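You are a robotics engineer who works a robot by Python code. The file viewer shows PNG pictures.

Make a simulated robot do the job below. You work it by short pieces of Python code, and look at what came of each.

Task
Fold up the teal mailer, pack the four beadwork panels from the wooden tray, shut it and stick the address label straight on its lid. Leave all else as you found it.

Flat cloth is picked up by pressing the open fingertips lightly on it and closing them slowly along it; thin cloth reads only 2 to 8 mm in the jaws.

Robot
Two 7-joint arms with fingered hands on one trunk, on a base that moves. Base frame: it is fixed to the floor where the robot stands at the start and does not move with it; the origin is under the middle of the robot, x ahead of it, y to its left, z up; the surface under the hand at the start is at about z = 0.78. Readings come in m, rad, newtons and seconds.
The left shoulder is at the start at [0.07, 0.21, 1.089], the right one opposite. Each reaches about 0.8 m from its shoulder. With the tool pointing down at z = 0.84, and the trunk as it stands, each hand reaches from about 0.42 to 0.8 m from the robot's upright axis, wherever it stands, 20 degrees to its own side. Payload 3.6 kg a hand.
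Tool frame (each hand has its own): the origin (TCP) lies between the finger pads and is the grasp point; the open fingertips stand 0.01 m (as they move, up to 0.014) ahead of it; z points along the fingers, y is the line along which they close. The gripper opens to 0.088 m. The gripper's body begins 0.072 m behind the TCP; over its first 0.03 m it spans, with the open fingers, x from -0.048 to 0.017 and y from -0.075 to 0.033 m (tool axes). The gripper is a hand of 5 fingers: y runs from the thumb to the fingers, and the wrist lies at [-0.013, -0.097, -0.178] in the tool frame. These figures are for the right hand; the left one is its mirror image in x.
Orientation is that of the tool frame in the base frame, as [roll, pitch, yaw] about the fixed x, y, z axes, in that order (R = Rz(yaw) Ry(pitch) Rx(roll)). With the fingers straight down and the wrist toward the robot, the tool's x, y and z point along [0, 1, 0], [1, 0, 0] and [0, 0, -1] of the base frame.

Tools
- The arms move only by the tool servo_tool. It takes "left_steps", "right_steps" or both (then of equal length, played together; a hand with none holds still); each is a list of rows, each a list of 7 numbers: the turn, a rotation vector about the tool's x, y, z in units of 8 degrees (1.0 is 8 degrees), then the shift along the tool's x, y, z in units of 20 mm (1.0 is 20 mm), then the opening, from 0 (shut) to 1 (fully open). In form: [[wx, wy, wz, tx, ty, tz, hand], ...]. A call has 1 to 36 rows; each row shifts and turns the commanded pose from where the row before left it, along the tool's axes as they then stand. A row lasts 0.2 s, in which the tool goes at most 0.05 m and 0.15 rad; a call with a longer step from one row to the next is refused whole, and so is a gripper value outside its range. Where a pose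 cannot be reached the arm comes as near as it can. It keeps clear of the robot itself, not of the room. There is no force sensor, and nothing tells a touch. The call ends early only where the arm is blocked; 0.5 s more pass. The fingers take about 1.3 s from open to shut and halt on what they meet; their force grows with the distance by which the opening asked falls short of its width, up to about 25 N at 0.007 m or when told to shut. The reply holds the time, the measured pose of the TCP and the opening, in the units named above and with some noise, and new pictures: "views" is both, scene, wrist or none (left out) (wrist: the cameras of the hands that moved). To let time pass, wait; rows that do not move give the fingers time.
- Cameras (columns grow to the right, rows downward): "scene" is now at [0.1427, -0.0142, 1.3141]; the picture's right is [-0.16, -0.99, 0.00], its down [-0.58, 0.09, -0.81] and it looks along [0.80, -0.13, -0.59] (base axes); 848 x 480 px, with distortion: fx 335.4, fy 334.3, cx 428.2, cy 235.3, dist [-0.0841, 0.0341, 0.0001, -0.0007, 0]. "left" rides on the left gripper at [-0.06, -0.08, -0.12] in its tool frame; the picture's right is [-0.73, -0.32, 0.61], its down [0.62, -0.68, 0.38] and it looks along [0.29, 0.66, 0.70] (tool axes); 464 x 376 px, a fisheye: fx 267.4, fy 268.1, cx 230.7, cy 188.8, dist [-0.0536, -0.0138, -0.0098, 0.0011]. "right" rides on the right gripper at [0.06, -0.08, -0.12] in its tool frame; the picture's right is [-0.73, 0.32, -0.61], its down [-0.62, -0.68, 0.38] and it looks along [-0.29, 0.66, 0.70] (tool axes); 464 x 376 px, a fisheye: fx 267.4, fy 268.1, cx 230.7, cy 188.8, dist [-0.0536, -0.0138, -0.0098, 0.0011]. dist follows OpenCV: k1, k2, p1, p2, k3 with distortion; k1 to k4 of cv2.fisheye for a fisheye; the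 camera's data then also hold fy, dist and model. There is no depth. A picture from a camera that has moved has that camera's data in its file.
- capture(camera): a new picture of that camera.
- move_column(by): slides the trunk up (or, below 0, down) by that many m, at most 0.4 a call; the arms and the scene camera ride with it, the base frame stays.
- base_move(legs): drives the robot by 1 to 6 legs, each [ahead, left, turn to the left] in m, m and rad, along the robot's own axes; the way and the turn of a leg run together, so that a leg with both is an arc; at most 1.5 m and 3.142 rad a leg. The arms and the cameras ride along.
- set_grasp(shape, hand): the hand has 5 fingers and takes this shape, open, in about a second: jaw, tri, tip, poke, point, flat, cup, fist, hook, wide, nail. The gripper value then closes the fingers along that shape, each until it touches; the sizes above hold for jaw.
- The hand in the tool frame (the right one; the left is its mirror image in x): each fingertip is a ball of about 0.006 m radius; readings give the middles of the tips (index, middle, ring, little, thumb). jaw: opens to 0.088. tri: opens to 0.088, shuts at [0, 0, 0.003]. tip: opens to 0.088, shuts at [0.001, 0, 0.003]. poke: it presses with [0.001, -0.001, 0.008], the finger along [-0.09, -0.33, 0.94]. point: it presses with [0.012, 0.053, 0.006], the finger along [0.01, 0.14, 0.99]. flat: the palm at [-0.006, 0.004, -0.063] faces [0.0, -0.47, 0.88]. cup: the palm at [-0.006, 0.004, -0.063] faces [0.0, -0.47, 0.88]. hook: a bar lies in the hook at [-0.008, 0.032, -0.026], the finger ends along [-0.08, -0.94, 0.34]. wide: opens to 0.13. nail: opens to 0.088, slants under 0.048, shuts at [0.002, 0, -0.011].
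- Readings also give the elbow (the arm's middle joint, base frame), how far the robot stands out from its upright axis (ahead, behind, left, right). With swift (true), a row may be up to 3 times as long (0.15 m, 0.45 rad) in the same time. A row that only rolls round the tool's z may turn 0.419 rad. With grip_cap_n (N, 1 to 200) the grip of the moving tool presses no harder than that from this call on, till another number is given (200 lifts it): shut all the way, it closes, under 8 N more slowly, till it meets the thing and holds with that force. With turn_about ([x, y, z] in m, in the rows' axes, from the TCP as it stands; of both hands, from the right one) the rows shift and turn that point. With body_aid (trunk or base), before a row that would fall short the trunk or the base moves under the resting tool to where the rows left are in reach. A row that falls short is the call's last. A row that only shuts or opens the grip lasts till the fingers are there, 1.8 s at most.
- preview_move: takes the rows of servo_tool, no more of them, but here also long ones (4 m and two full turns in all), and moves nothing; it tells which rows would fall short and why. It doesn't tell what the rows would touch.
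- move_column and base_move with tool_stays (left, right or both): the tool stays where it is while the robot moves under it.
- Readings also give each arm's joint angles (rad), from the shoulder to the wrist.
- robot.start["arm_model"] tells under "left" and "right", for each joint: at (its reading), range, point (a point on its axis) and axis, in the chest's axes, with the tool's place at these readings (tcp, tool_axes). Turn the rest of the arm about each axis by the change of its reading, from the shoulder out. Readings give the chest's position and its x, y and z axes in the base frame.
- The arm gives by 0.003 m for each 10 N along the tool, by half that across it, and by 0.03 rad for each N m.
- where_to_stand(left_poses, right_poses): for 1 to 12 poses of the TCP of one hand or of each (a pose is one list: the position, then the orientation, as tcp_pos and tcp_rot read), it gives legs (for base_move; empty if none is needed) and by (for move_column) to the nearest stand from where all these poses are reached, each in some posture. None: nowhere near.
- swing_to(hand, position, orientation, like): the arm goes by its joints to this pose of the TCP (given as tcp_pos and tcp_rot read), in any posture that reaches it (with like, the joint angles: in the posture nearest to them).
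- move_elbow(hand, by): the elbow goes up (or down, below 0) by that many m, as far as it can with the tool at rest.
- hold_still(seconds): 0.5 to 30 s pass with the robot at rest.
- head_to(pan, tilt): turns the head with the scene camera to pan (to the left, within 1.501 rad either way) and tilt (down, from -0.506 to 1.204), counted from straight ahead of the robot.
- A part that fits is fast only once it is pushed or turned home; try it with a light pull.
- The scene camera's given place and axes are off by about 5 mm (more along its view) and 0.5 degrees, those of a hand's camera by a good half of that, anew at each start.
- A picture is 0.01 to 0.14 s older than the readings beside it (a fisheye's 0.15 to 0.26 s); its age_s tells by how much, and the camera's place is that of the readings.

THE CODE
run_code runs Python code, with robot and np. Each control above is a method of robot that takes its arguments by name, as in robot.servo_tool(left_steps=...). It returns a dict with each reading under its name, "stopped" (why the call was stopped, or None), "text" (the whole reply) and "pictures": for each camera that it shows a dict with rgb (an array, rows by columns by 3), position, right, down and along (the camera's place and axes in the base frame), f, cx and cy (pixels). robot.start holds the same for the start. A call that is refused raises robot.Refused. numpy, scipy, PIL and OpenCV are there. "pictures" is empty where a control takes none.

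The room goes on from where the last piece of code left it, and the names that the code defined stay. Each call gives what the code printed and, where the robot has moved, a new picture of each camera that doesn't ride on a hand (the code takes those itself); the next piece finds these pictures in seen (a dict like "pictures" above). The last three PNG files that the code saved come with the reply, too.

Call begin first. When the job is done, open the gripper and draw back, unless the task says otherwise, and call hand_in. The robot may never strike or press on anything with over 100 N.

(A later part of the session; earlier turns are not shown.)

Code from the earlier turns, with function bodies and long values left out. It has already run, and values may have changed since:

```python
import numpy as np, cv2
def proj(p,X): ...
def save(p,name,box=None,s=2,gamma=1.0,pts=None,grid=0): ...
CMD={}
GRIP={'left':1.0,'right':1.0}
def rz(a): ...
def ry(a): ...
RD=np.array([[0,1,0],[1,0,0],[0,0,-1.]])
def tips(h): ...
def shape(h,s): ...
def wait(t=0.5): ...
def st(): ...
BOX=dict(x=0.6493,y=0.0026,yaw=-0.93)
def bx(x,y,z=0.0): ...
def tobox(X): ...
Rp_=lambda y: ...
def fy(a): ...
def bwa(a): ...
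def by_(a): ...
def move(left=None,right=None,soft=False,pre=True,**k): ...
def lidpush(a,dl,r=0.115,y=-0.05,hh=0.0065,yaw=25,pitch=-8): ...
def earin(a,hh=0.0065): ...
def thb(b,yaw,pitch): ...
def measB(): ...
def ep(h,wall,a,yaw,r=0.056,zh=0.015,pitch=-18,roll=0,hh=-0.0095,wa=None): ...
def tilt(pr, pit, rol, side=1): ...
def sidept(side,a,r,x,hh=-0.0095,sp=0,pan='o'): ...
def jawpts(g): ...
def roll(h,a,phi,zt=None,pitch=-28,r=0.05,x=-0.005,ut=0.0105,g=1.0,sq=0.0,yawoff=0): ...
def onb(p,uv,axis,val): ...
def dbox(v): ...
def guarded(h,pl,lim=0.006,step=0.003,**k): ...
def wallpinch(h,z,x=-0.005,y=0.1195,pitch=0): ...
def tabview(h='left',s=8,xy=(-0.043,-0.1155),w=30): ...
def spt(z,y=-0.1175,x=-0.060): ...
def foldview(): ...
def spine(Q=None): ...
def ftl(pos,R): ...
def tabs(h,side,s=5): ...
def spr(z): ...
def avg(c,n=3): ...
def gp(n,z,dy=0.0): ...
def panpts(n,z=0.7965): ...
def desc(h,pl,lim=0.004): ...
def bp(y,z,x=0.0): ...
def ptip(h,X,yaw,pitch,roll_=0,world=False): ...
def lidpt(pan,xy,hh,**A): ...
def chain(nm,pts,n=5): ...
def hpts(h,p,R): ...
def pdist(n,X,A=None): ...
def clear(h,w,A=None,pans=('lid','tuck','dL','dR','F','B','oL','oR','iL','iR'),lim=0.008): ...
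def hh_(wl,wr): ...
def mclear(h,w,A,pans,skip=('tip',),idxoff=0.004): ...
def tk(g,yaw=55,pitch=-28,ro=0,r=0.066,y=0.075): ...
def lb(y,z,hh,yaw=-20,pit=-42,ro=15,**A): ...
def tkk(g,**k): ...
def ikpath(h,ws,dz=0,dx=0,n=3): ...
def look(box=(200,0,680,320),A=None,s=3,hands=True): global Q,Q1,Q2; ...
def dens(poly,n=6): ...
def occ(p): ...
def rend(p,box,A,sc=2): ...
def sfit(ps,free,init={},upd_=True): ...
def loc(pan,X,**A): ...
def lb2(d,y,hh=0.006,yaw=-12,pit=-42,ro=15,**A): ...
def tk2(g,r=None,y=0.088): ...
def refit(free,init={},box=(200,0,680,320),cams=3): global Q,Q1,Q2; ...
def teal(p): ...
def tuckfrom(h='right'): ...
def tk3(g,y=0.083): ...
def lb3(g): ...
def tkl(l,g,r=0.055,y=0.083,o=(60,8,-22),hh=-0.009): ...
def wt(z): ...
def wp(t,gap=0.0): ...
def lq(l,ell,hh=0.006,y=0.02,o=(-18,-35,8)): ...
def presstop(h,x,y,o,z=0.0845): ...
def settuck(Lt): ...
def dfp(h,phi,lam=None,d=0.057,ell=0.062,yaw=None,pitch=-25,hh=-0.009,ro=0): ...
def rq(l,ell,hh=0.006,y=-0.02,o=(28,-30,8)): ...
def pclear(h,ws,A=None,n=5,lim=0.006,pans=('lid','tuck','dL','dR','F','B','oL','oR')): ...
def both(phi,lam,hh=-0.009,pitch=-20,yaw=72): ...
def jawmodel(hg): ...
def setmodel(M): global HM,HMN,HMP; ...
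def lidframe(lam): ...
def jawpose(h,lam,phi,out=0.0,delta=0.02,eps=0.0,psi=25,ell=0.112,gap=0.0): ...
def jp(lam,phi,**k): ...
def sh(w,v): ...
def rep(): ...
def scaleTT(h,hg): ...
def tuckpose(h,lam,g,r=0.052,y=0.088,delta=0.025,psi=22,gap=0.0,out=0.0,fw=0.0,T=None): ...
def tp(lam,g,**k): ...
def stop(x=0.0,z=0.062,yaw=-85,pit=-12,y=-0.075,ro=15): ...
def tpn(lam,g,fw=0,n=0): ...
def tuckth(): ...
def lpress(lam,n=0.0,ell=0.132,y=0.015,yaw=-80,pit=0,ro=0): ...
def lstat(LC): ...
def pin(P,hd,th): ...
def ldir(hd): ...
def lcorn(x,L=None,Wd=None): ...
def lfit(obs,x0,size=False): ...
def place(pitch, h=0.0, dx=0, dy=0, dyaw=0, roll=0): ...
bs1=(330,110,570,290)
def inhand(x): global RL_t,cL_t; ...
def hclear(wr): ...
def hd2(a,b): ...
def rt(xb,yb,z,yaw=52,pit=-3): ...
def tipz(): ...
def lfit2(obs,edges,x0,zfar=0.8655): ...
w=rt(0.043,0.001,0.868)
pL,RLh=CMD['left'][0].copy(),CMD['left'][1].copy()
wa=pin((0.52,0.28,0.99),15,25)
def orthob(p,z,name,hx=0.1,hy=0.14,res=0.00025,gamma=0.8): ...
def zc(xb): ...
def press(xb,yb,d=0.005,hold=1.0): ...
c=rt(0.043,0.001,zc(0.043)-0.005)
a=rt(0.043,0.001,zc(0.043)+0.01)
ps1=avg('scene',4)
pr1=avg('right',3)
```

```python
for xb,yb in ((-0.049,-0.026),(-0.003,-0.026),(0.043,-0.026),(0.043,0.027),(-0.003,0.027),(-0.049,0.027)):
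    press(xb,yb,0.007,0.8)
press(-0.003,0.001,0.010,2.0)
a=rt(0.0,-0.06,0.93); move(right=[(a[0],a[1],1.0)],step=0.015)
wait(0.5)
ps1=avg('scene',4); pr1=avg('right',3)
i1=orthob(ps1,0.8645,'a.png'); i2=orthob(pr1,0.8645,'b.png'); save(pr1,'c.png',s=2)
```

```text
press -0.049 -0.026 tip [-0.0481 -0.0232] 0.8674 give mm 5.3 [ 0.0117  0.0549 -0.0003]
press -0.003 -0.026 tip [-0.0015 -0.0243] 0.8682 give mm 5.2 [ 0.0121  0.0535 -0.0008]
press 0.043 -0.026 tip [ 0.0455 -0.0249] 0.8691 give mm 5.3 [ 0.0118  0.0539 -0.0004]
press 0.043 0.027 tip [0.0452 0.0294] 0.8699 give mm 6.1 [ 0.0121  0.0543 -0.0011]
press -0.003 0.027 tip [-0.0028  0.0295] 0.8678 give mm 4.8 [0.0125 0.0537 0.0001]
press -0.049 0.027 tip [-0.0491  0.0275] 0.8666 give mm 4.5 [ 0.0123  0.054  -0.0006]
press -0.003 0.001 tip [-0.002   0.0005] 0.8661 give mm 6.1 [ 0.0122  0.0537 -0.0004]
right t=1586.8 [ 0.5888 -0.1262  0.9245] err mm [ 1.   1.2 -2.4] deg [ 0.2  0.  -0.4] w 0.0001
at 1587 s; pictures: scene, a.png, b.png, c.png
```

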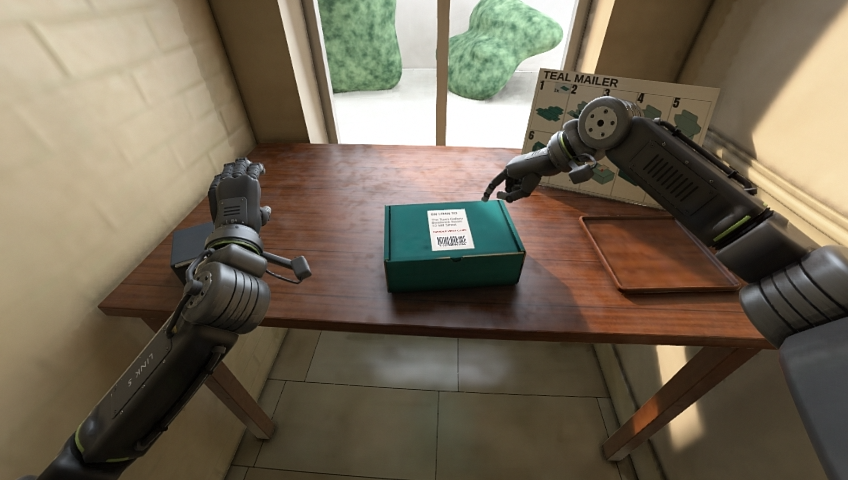

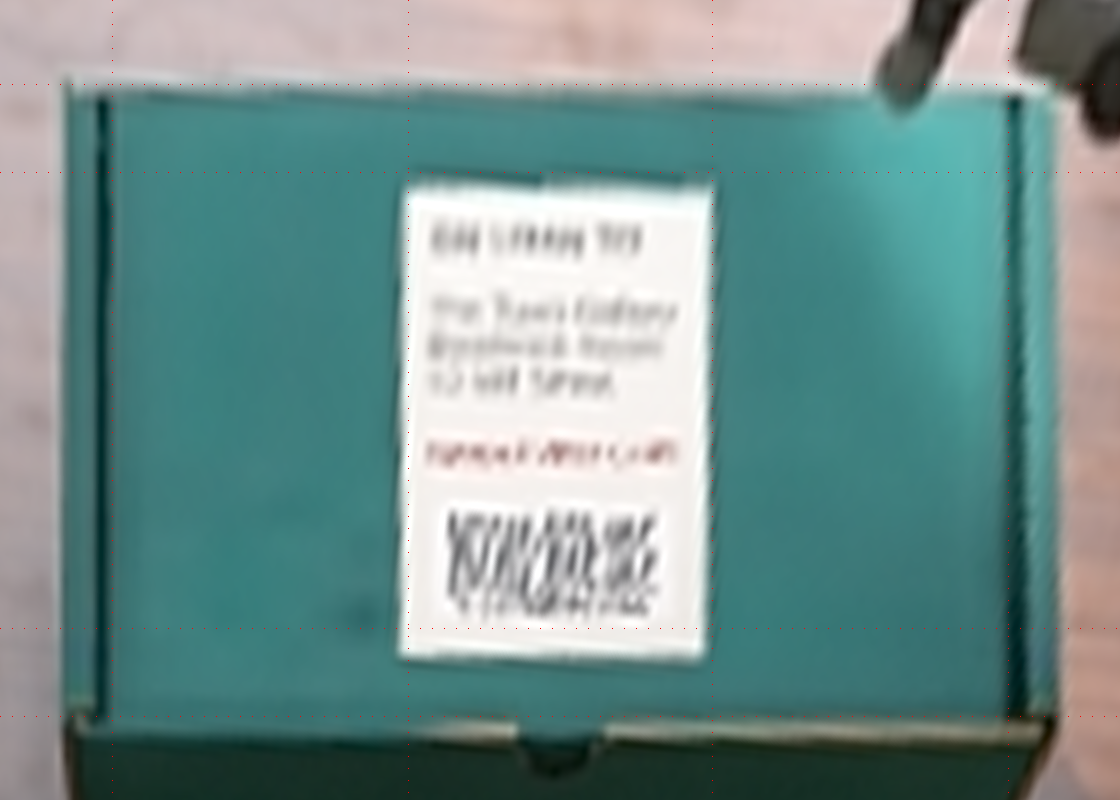

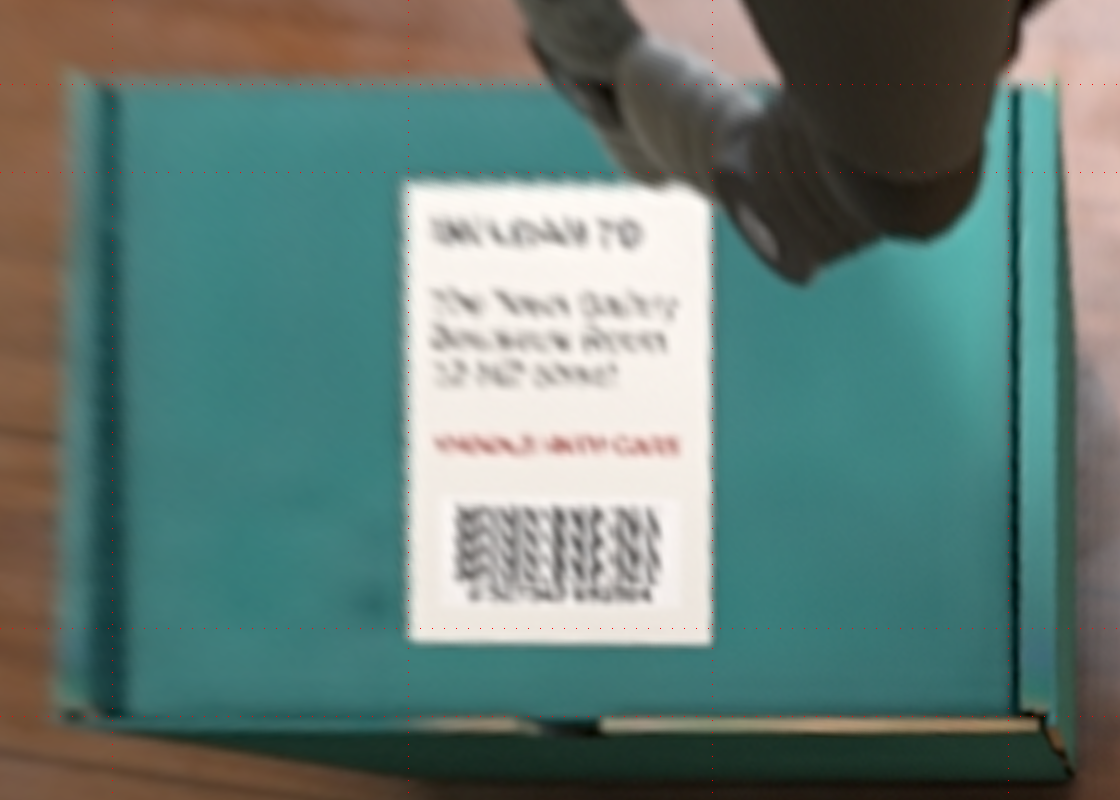

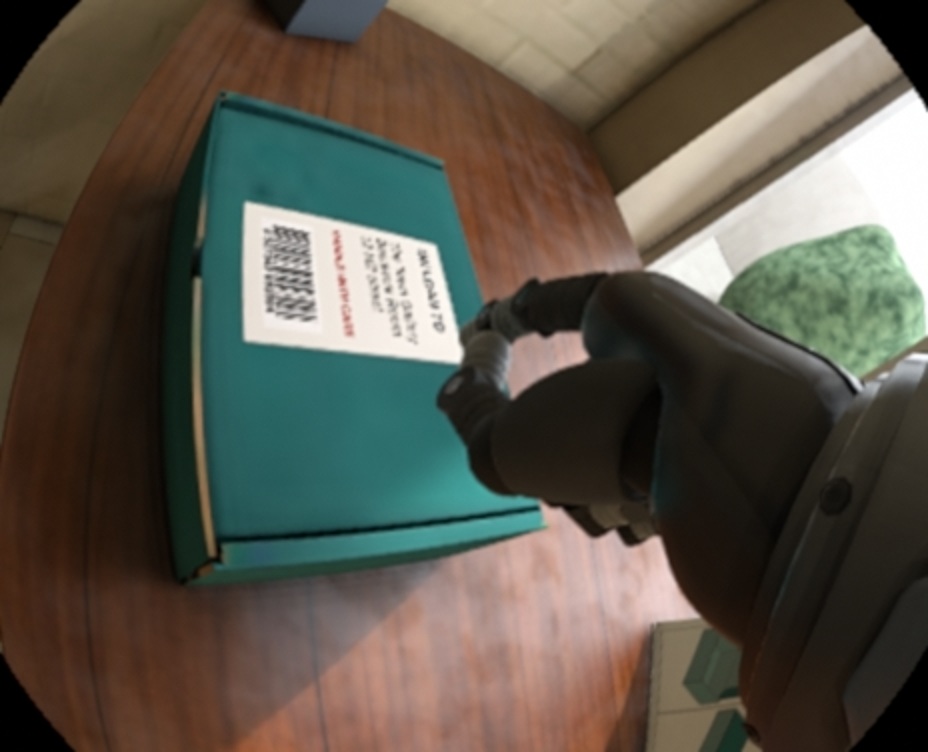

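```python
def stroke(p0,p1,d=0.004):
    a=rt(*p0,zc(p0[0])+0.01); b=rt(*p0,zc(p0[0])-d); c=rt(*p1,zc(p1[0])-d); e=rt(*p1,zc(p1[0])+0.01)
    move(right=[(a[0],a[1],1.0)],step=0.015,quiet=True)
    move(right=[(b[0],b[1],1.0)],step=0.003,quiet=True); T0=tips('right')[0]
    move(right=[(c[0],c[1],1.0)],step=0.004,quiet=True); T1=tips('right')[0]
    print('stroke',tobox(T0).round(4),tobox(T1).round(4))
    move(right=[(e[0],e[1],1.0)],step=0.005,quiet=True)
stroke((-0.008,0.0),(0.004,0.0))
a=rt(0.0,-0.06,0.93); move(right=[(a[0],a[1],1.0)],step=0.015)
wait(0.5)
ps2=avg('scene',4); pr2=avg('right',3)
j1=orthob(ps2,0.8645,'a.png'); j2=orthob(pr2,0.8645,'b.png')
```

```text
stroke [-0.0064  0.0002  0.0832] [0.0033 0.0017 0.0861]
right t=1594.6 [ 0.588  -0.1235  0.9246] err mm [ 0.2  3.9 -2.3] deg [ 0.1  0.1 -0.4] w 0.0808
at 1595 s; pictures: scene, a.png, b.png
```

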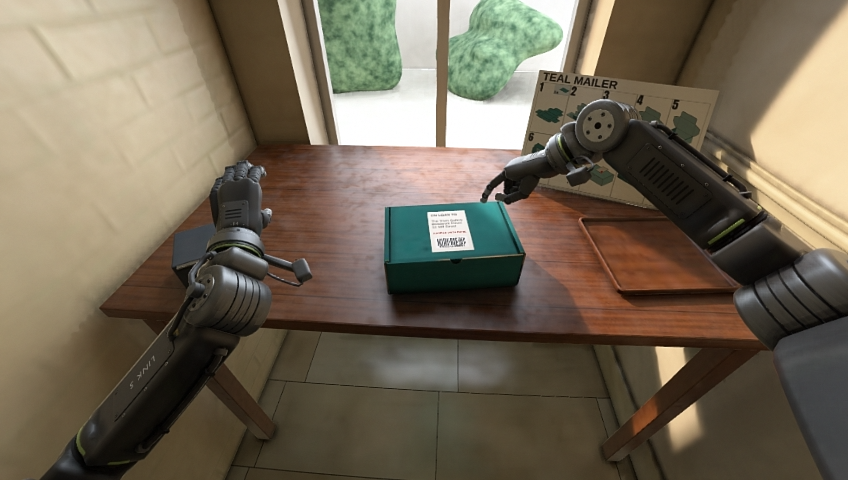

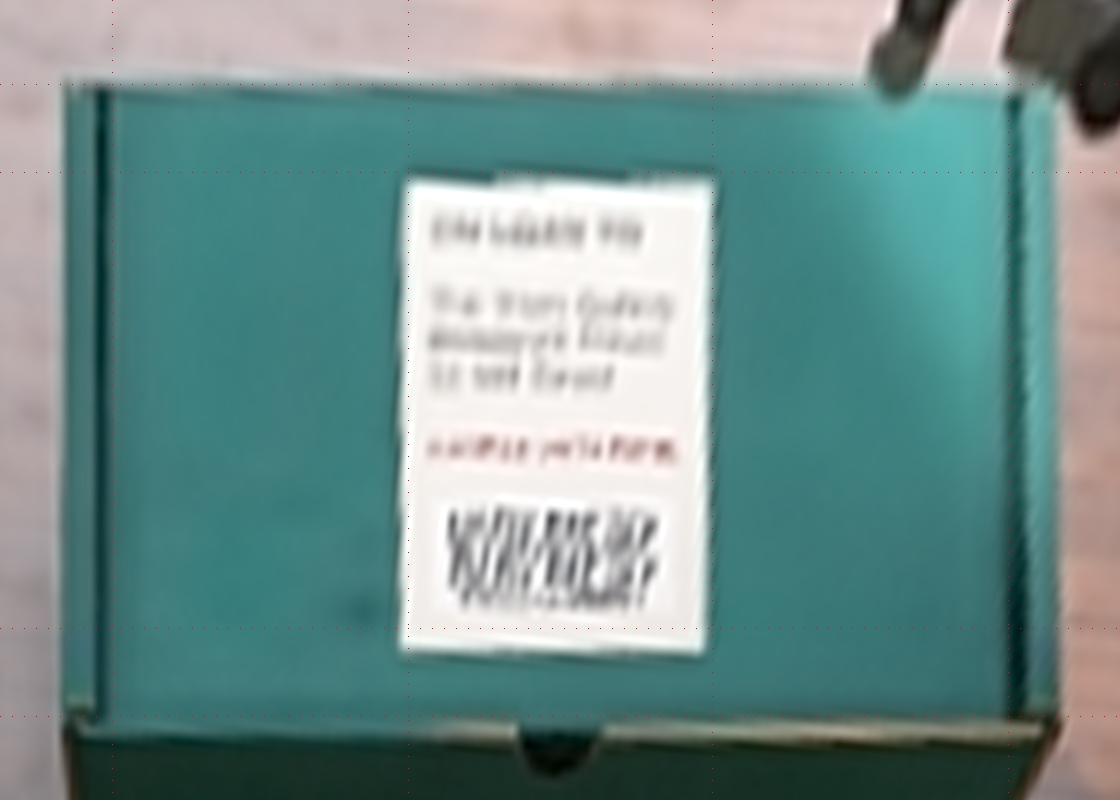

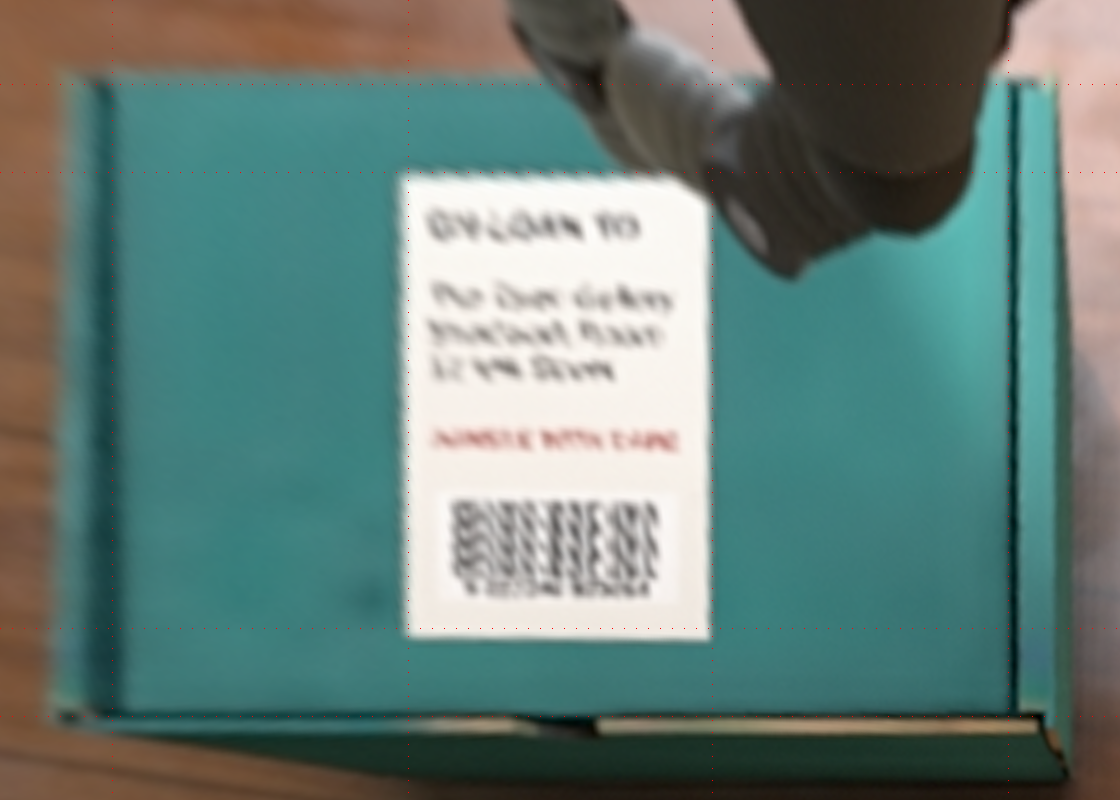

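```python
def edge(im,axis,rng,span,ch=0):
    g=im[...,ch].astype(float)
    prof=g[rng[0]:rng[1],span[0]:span[1]].mean(1) if axis==0 else g[span[0]:span[1],rng[0]:rng[1]].mean(0)
    d=np.abs(np.diff(prof)); k=np.argmax(d); lo=max(0,k-7); dd=d[lo:k+8]
    return rng[0]+lo+0.5+(dd*np.arange(len(dd))).sum()/dd.sum()
def meas(im):
    ln=edge(im,0,(610,680),(430,690)); lf=edge(im,0,(150,205),(430,600)); ll=edge(im,1,(380,425),(220,620)); lr=edge(im,1,(690,740),(300,620))
    bn=edge(im,0,(700,730),(650,980)); bf=edge(im,0,(55,115),(150,480))
    g=im[250:650,990:1035,1].astype(float).mean(0); br_=990+np.argmin(g)
    a1=edge(im,1,(380,425),(200,300)); a2=edge(im,1,(380,425),(520,620))
    print('label near/far/left/right',np.round([ln,lf,ll,lr],1),'lid near/far/right',np.round([bn,bf,br_],1),'near gap mm',round((bn-ln)/4,2),'far gap',round((lf-bf)/4,2),'right gap',round((br_-lr)/4,2),'ang',round(np.degrees(np.arctan2(a2-a1,320)),2))
for im in (i2,j2,i1,j1): meas(im)
stroke((-0.04,0.0),(0.035,0.0))
a=rt(0.0,-0.06,0.93); move(right=[(a[0],a[1],1.0)],step=0.015)
wait(0.5)
ps2=avg('scene',4); pr2=avg('right',3)
k1=orthob(ps2,0.8645,'a.png'); k2=orthob(pr2,0.8645,'b.png'); meas(k2); meas(k1)
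```

```text
label near/far/left/right [643.2 182.6 406.4 711.3] lid near/far/right [ 717.6   87.3 1014. ] near gap mm 18.58 far gap 23.82 right gap 75.69 ang 0.57
label near/far/left/right [638.8 176.3 403.4 709.1] lid near/far/right [ 718.4   78.7 1013. ] near gap mm 19.89 far gap 24.41 right gap 75.99 ang 0.66
label near/far/left/right [655.6 186.6 401.5 707.3] lid near/far/right [ 721.6   88.5 1016. ] near gap mm 16.5 far gap 24.53 right gap 77.18 ang -0.33
label near/far/left/right [650.5 181.7 401.4 707.3] lid near/far/right [ 722.1   84.3 1015. ] near gap mm 17.9 far gap 24.35 right gap 76.92 ang -0.23
stroke [-0.0414  0.0012  0.0843] [0.0336 0.0008 0.0866]
right t=1605.2 [ 0.5903 -0.1258  0.9228] err mm [ 2.6  1.5 -4.1] deg [ 0.1  0.  -0.5] w 0.0806
label near/far/left/right [631.3 171.5 404.4 708.8] lid near/far/right [ 713.1   75.2 1011. ] near gap mm 20.44 far gap 24.07 right gap 75.56 ang 0.7
label near/far/left/right [646.5 178.3 401.4 707.2] lid near/far/right [ 722.    79.5 1015. ] near gap mm 18.88 far gap 24.71 right gap 76.95 ang -0.34
at 1606 s; pictures: scene, a.png, b.png
```

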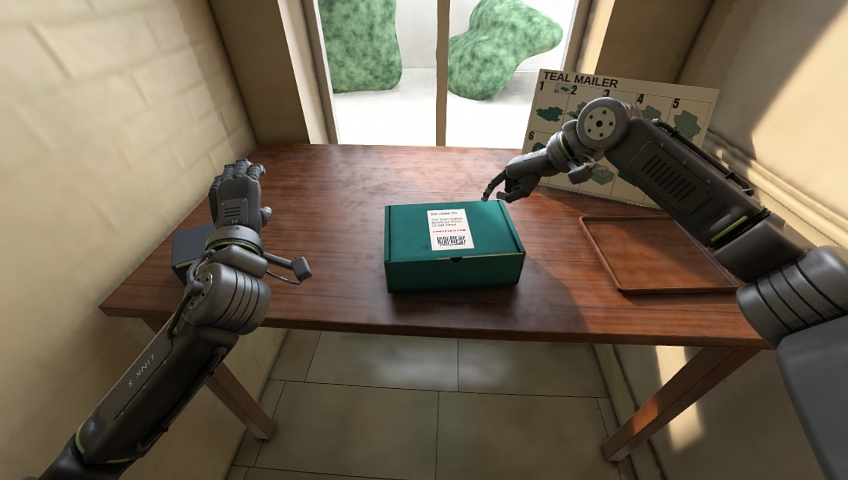

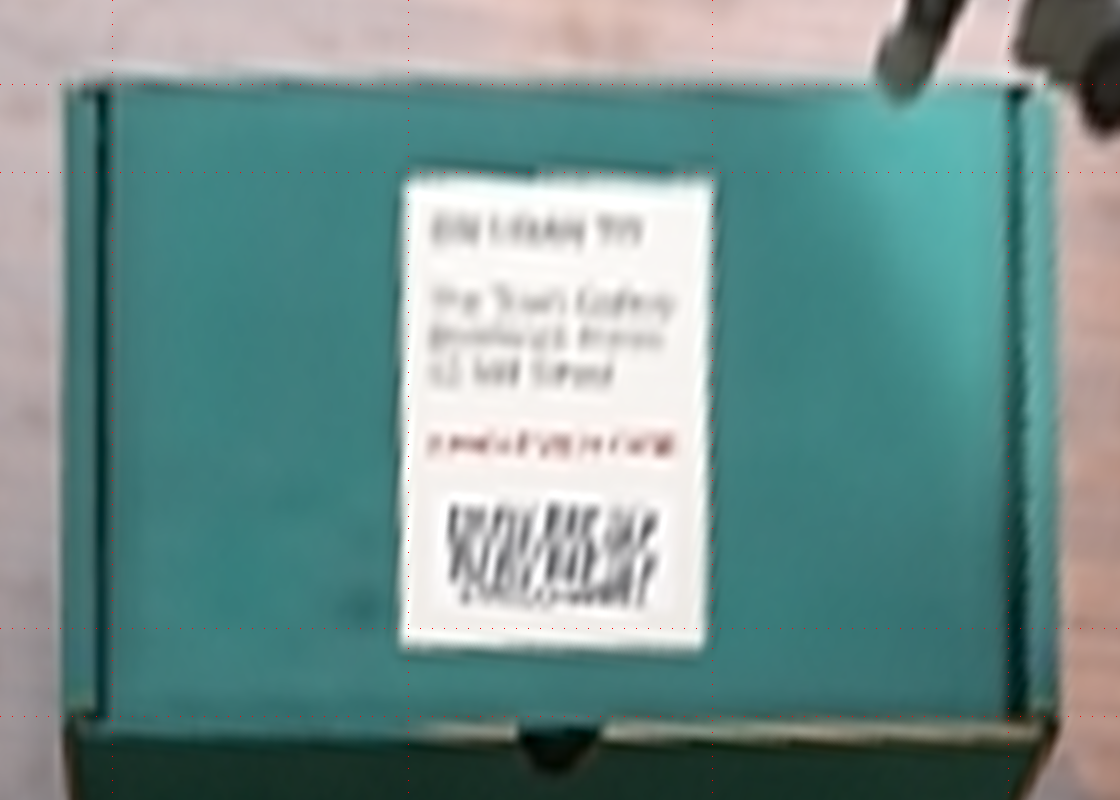

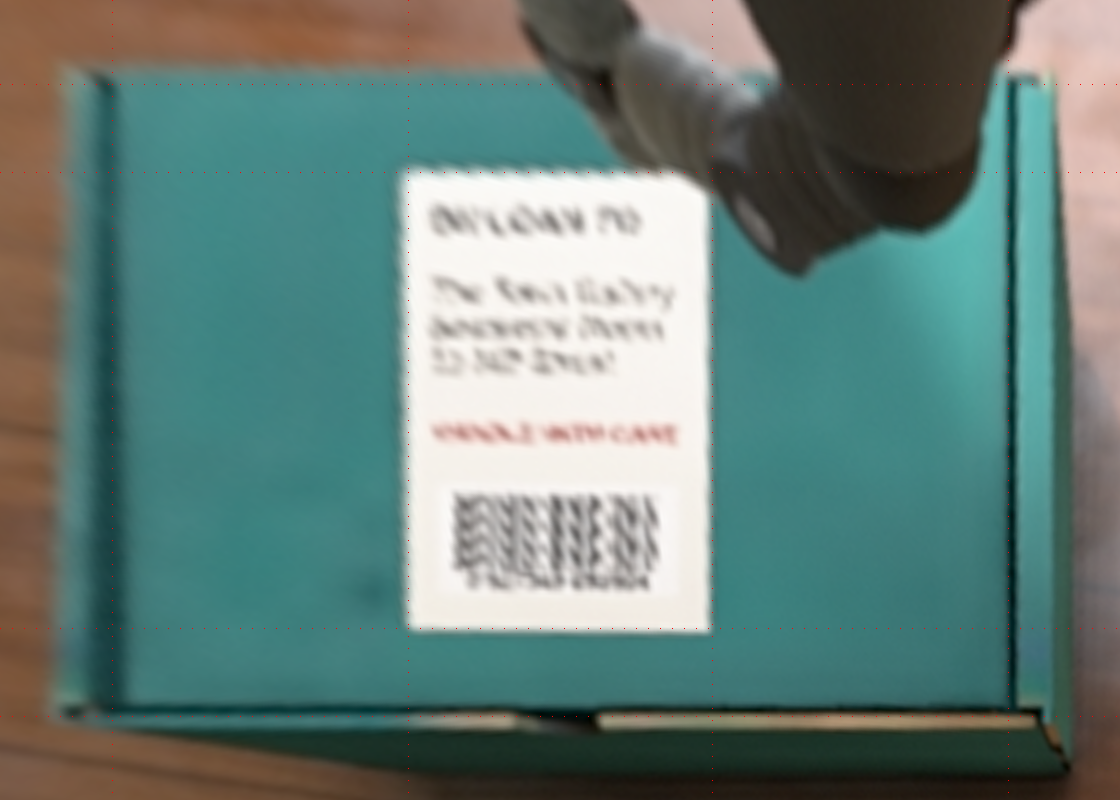

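```python
stroke((0.038,0.0),(-0.04,0.0),0.005)
a=rt(0.0,-0.06,0.93); move(right=[(a[0],a[1],1.0)],step=0.015)
wait(0.5)
ps2=avg('scene',4); pr2=avg('right',3)
k1=orthob(ps2,0.8645,'a.png'); k2=orthob(pr2,0.8645,'b.png'); meas(k2); meas(k1)
```

```text
stroke [0.04   0.0005 0.0856] [-0.0384  0.0003  0.0846]
right t=1616.2 [ 0.588  -0.1252  0.9244] err mm [ 0.2  2.2 -2.5] deg [ 0.2  0.1 -0.3] w 0.0
label near/far/left/right [642.3 179.8 402.4 709.2] lid near/far/right [ 717.6   82.3 1014. ] near gap mm 18.82 far gap 24.36 right gap 76.2 ang 0.64
label near/far/left/right [656.6 188.4 401.5 707.3] lid near/far/right [ 721.9   88.7 1016. ] near gap mm 16.35 far gap 24.92 right gap 77.18 ang -0.31
at 1617 s; pictures: scene, a.png, b.png
```

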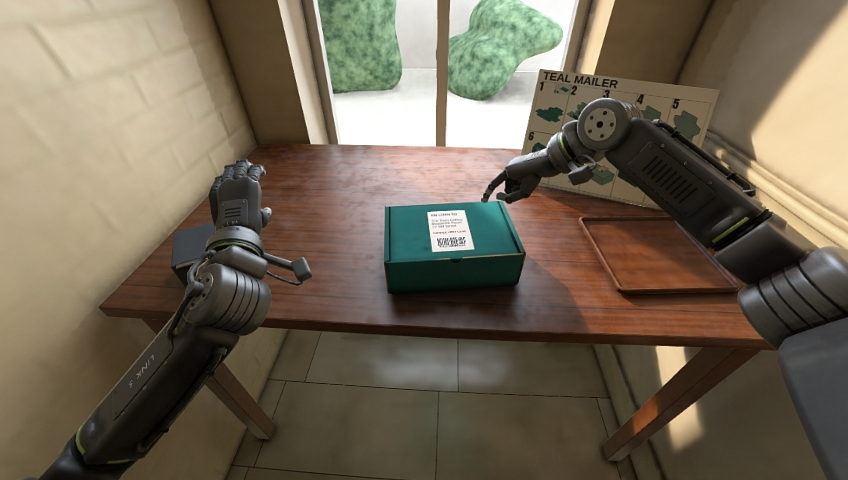

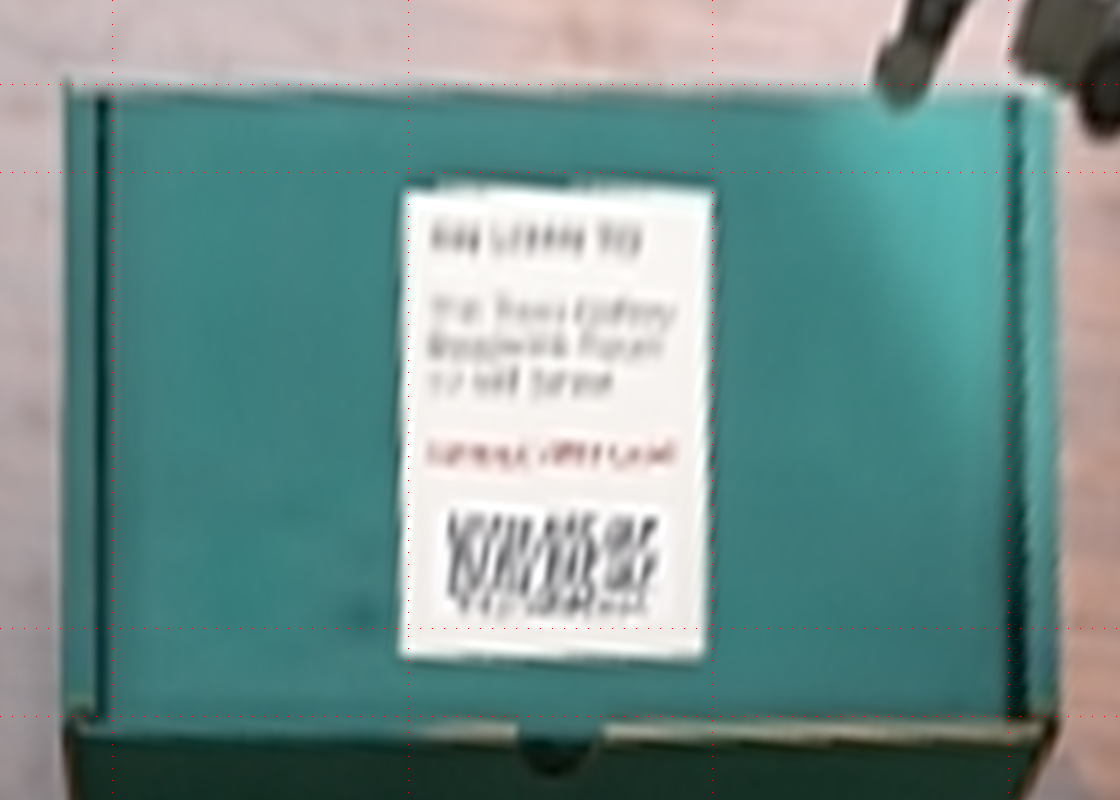

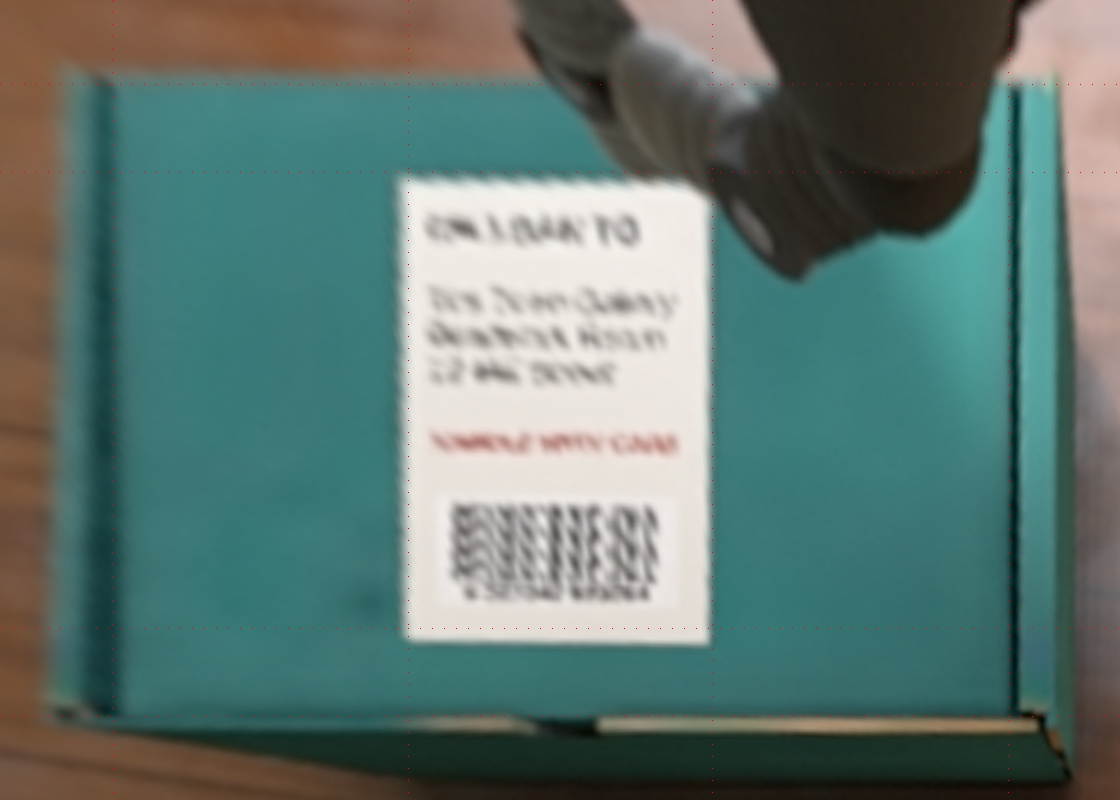

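```python
stroke((-0.003,0.053),(-0.003,0.033),0.005)
a=rt(0.0,-0.06,0.93); move(right=[(a[0],a[1],1.0)],step=0.015)
wait(0.5)
ps2=avg('scene',4); pr2=avg('right',3)
k1=orthob(ps2,0.8645,'a.png'); k2=orthob(pr2,0.8645,'b.png'); meas(k2); meas(k1)
```

```text
stroke [-0.0038  0.0543  0.083 ] [-0.001   0.0366  0.0847]
right t=1625.2 [ 0.5881 -0.1252  0.9231] err mm [ 0.3  2.1 -3.8] deg [ 0.2  0.  -0.5] w 0.0805
label near/far/left/right [647.4 184.8 422.3 737. ] lid near/far/right [ 723.6   86.7 1034. ] near gap mm 19.04 far gap 24.53 right gap 74.24 ang -6.92
label near/far/left/right [663.4 194.8 420.  735.9] lid near/far/right [ 725.8   96.4 1034. ] near gap mm 15.61 far gap 24.61 right gap 74.53 ang 0.14
at 1626 s; pictures: scene, a.png, b.png
```

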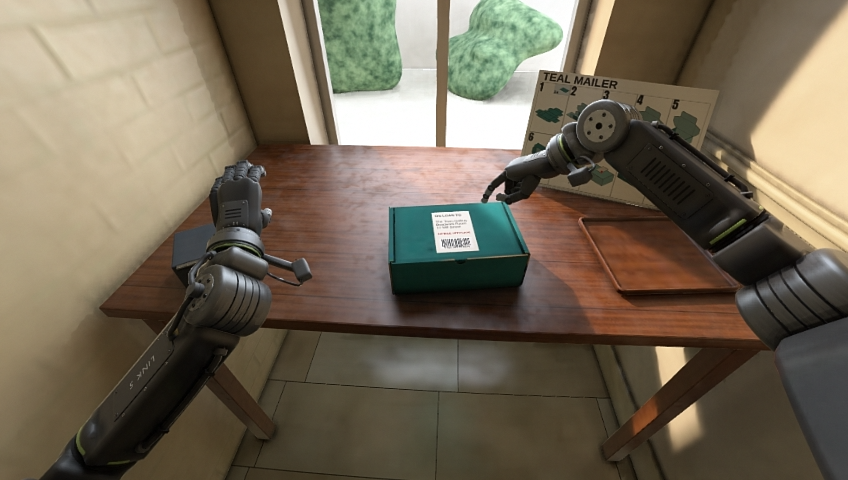

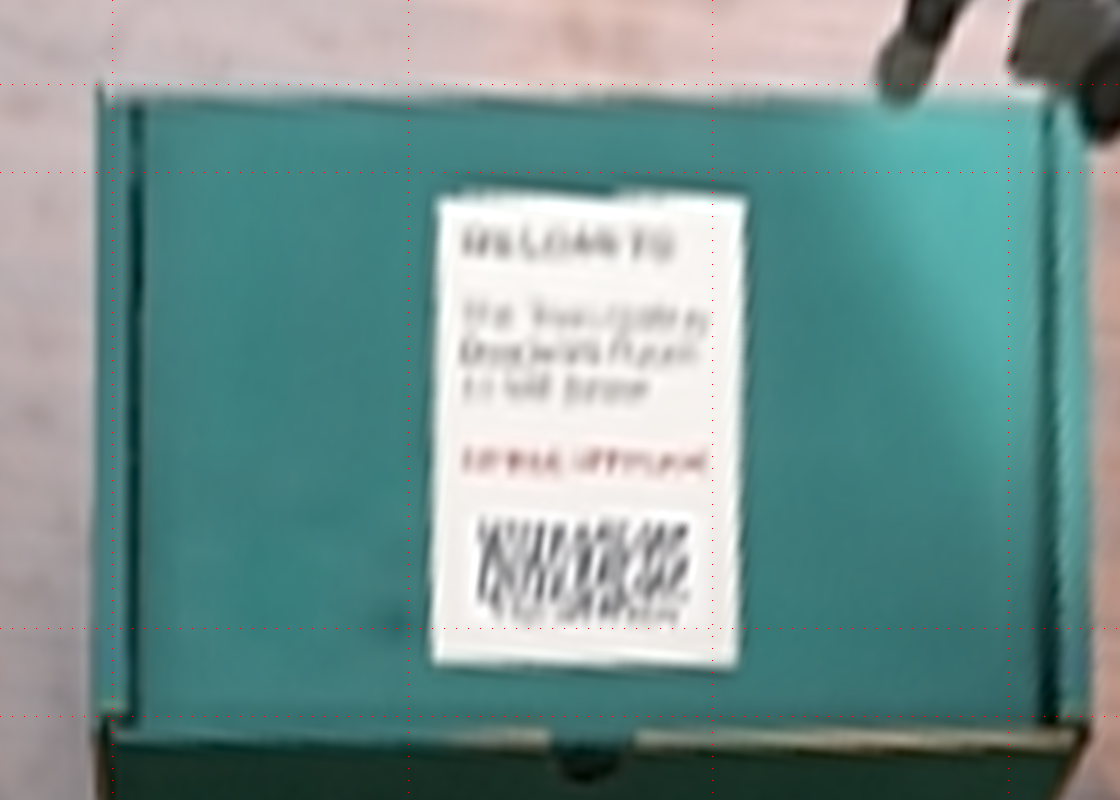

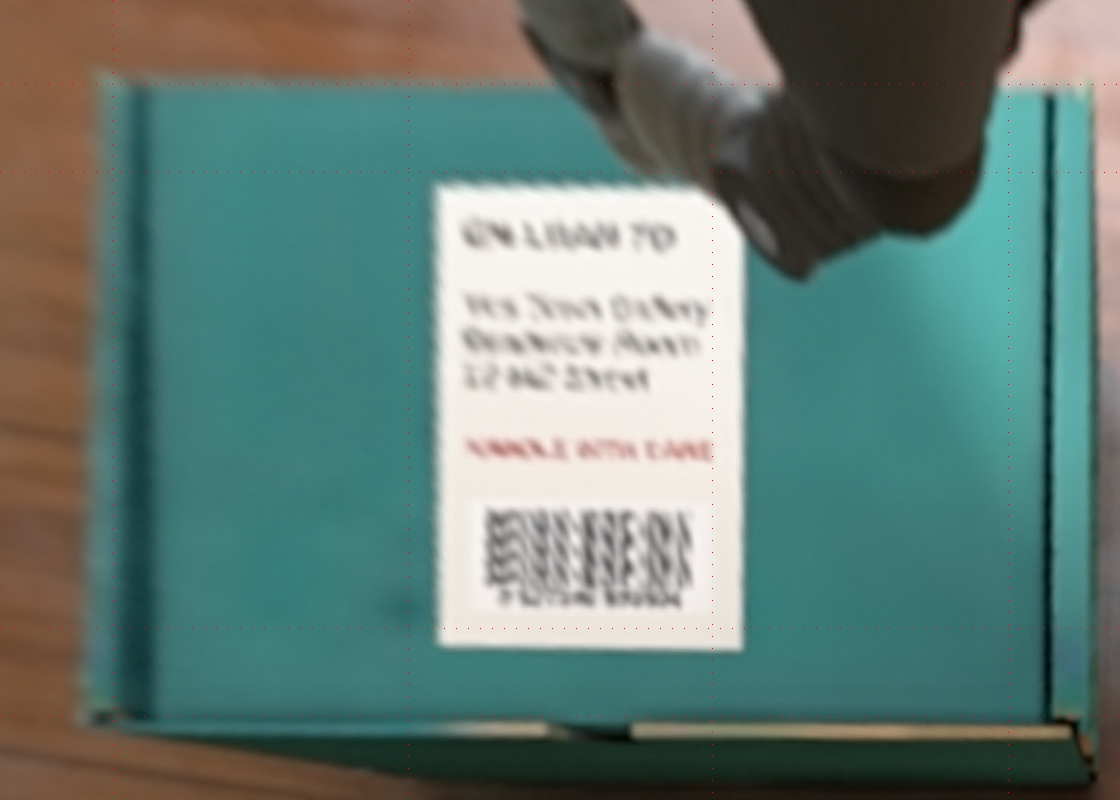

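```python
BOX['x']+=0.0; c=bx(-0.0012,-0.008,0); BOX.update(x=c[0],y=c[1],yaw=7.4)
R=rz(55)@ry(-15)@RD
move(right=[(np.array([0.499,-0.272,0.99]),R,1.0)],step=0.025)
shape('right','jaw')
GRIP['left']=1.0
wa=pin((0.50,0.28,1.01),15,25)
move(left=[(wa[0],wa[1],1.0)],step=0.02)
wait(8)
st()
ps2=avg('scene',4); pr2=avg('right',3)
k1=orthob(ps2,0.8645,'a.png'); meas(k1)
save(pr2,'b.png',s=2); save(ps2,'c.png',box=(350,170,560,310),s=6)
```

```text
right t=1627.8 [ 0.4984 -0.2679  0.9871] err mm [-0.6  4.1 -2.9] deg [ 0.3  0.3 -0.2] w 0.0805
right jaw [[0.0052, 0.0491, 0.002], [-0.009, 0.0424, 0.0044], [-0.0237, 0.04, 0.0018], [-0.0367, 0.0373, -0.0107], [0.0016, -0.0462, 0.0023]]
left t=1630.3 [0.4984 0.2811 1.01  ] err mm [-1.6  1.1  0. ] deg [ 0.3 -0.4  0.1] w 0.0857
left [0.4984 0.2812 1.01  ] q [0.253, 0.766, -0.232, 2.405, -0.452, -1.101, 0.984] elb [0.1212 0.4152 0.8398] w 0.0857
right [ 0.4983 -0.2686  0.9864] q [1.26, 1.152, -0.899, 1.688, 1.904, -1.155, -0.494] elb [ 0.1746 -0.485   1.0223] w 0.0822
label near/far/left/right [658.3 189.7 402.4 707.8] lid near/far/right [ 722.7   92.5 1016. ] near gap mm 16.1 far gap 24.3 right gap 77.05 ang -0.61
at 1639 s; pictures: scene, a.png, b.png, c.png
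```

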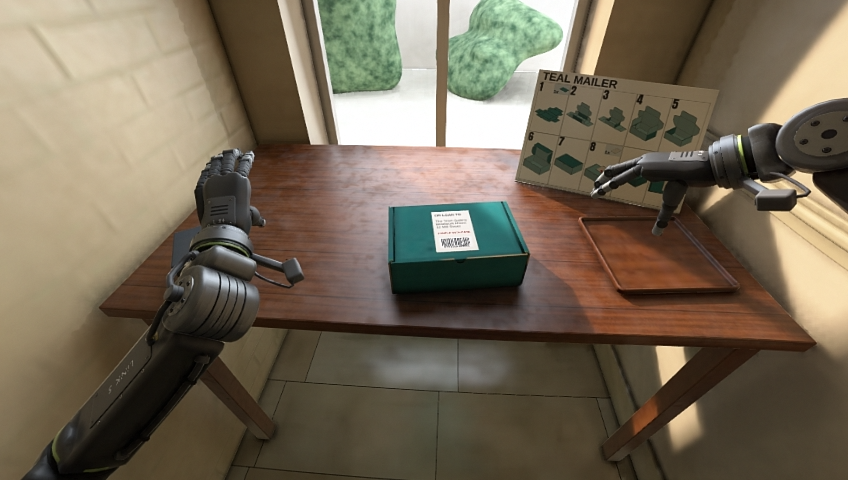

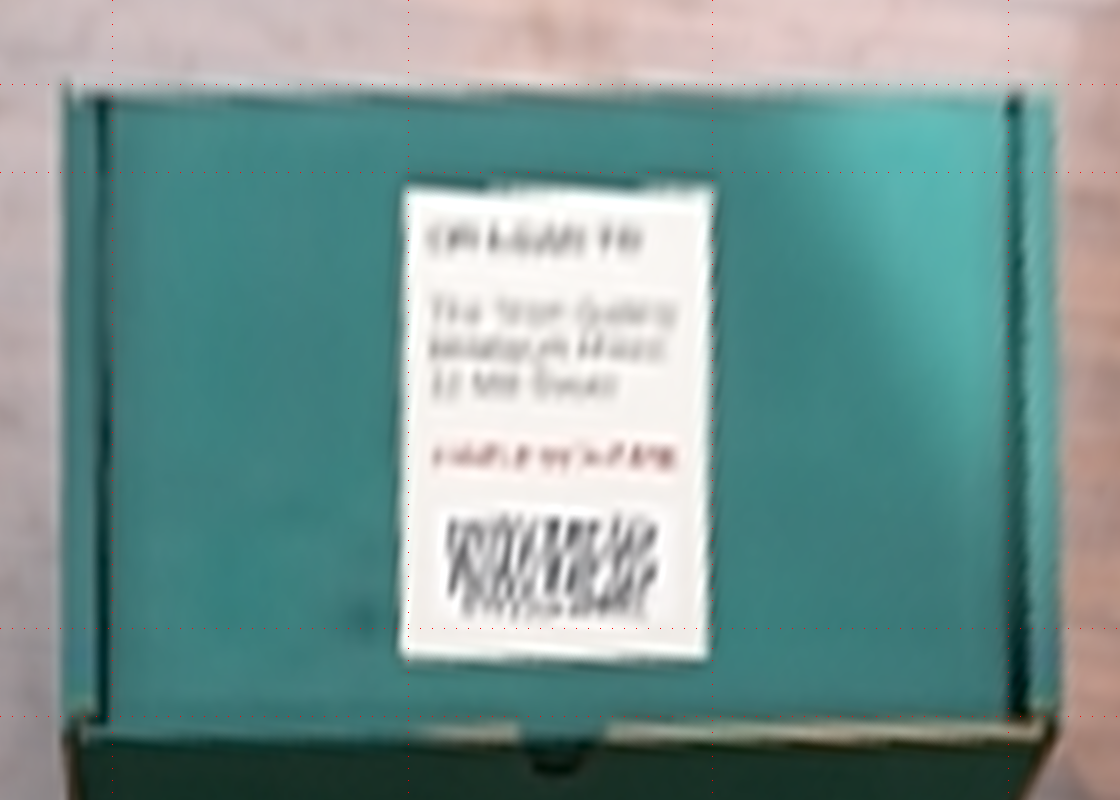

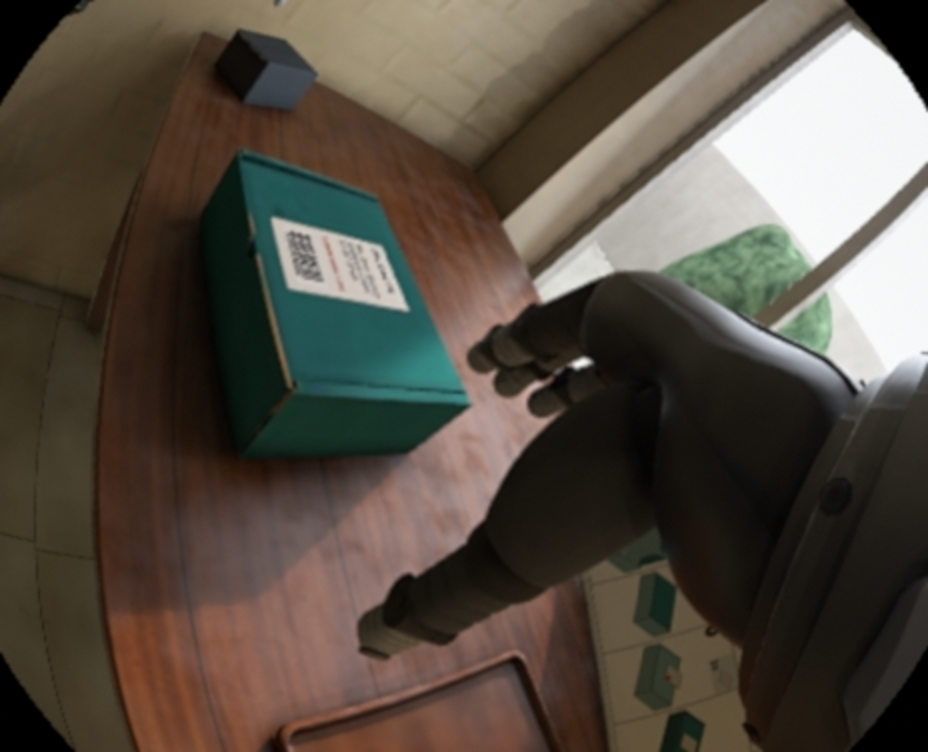

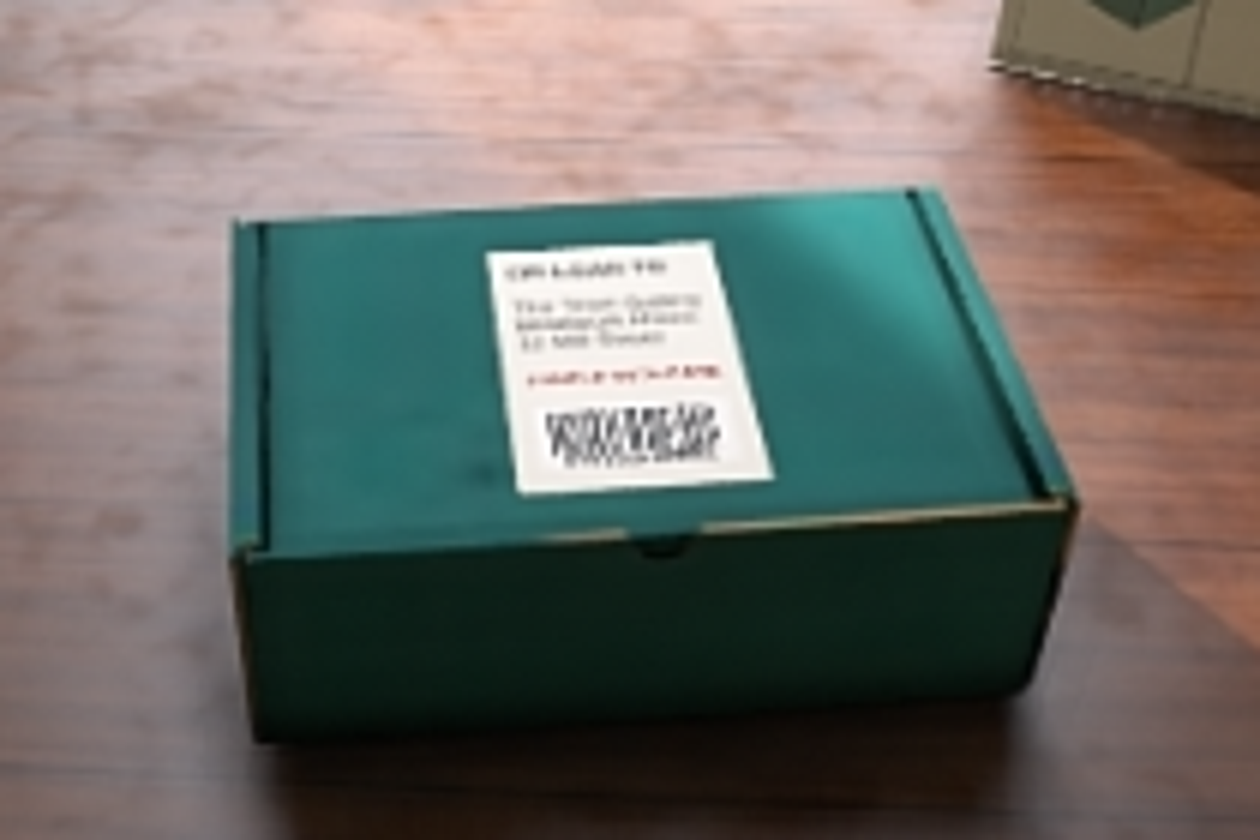

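Request:
hand_in()

```text
Handed in.
```

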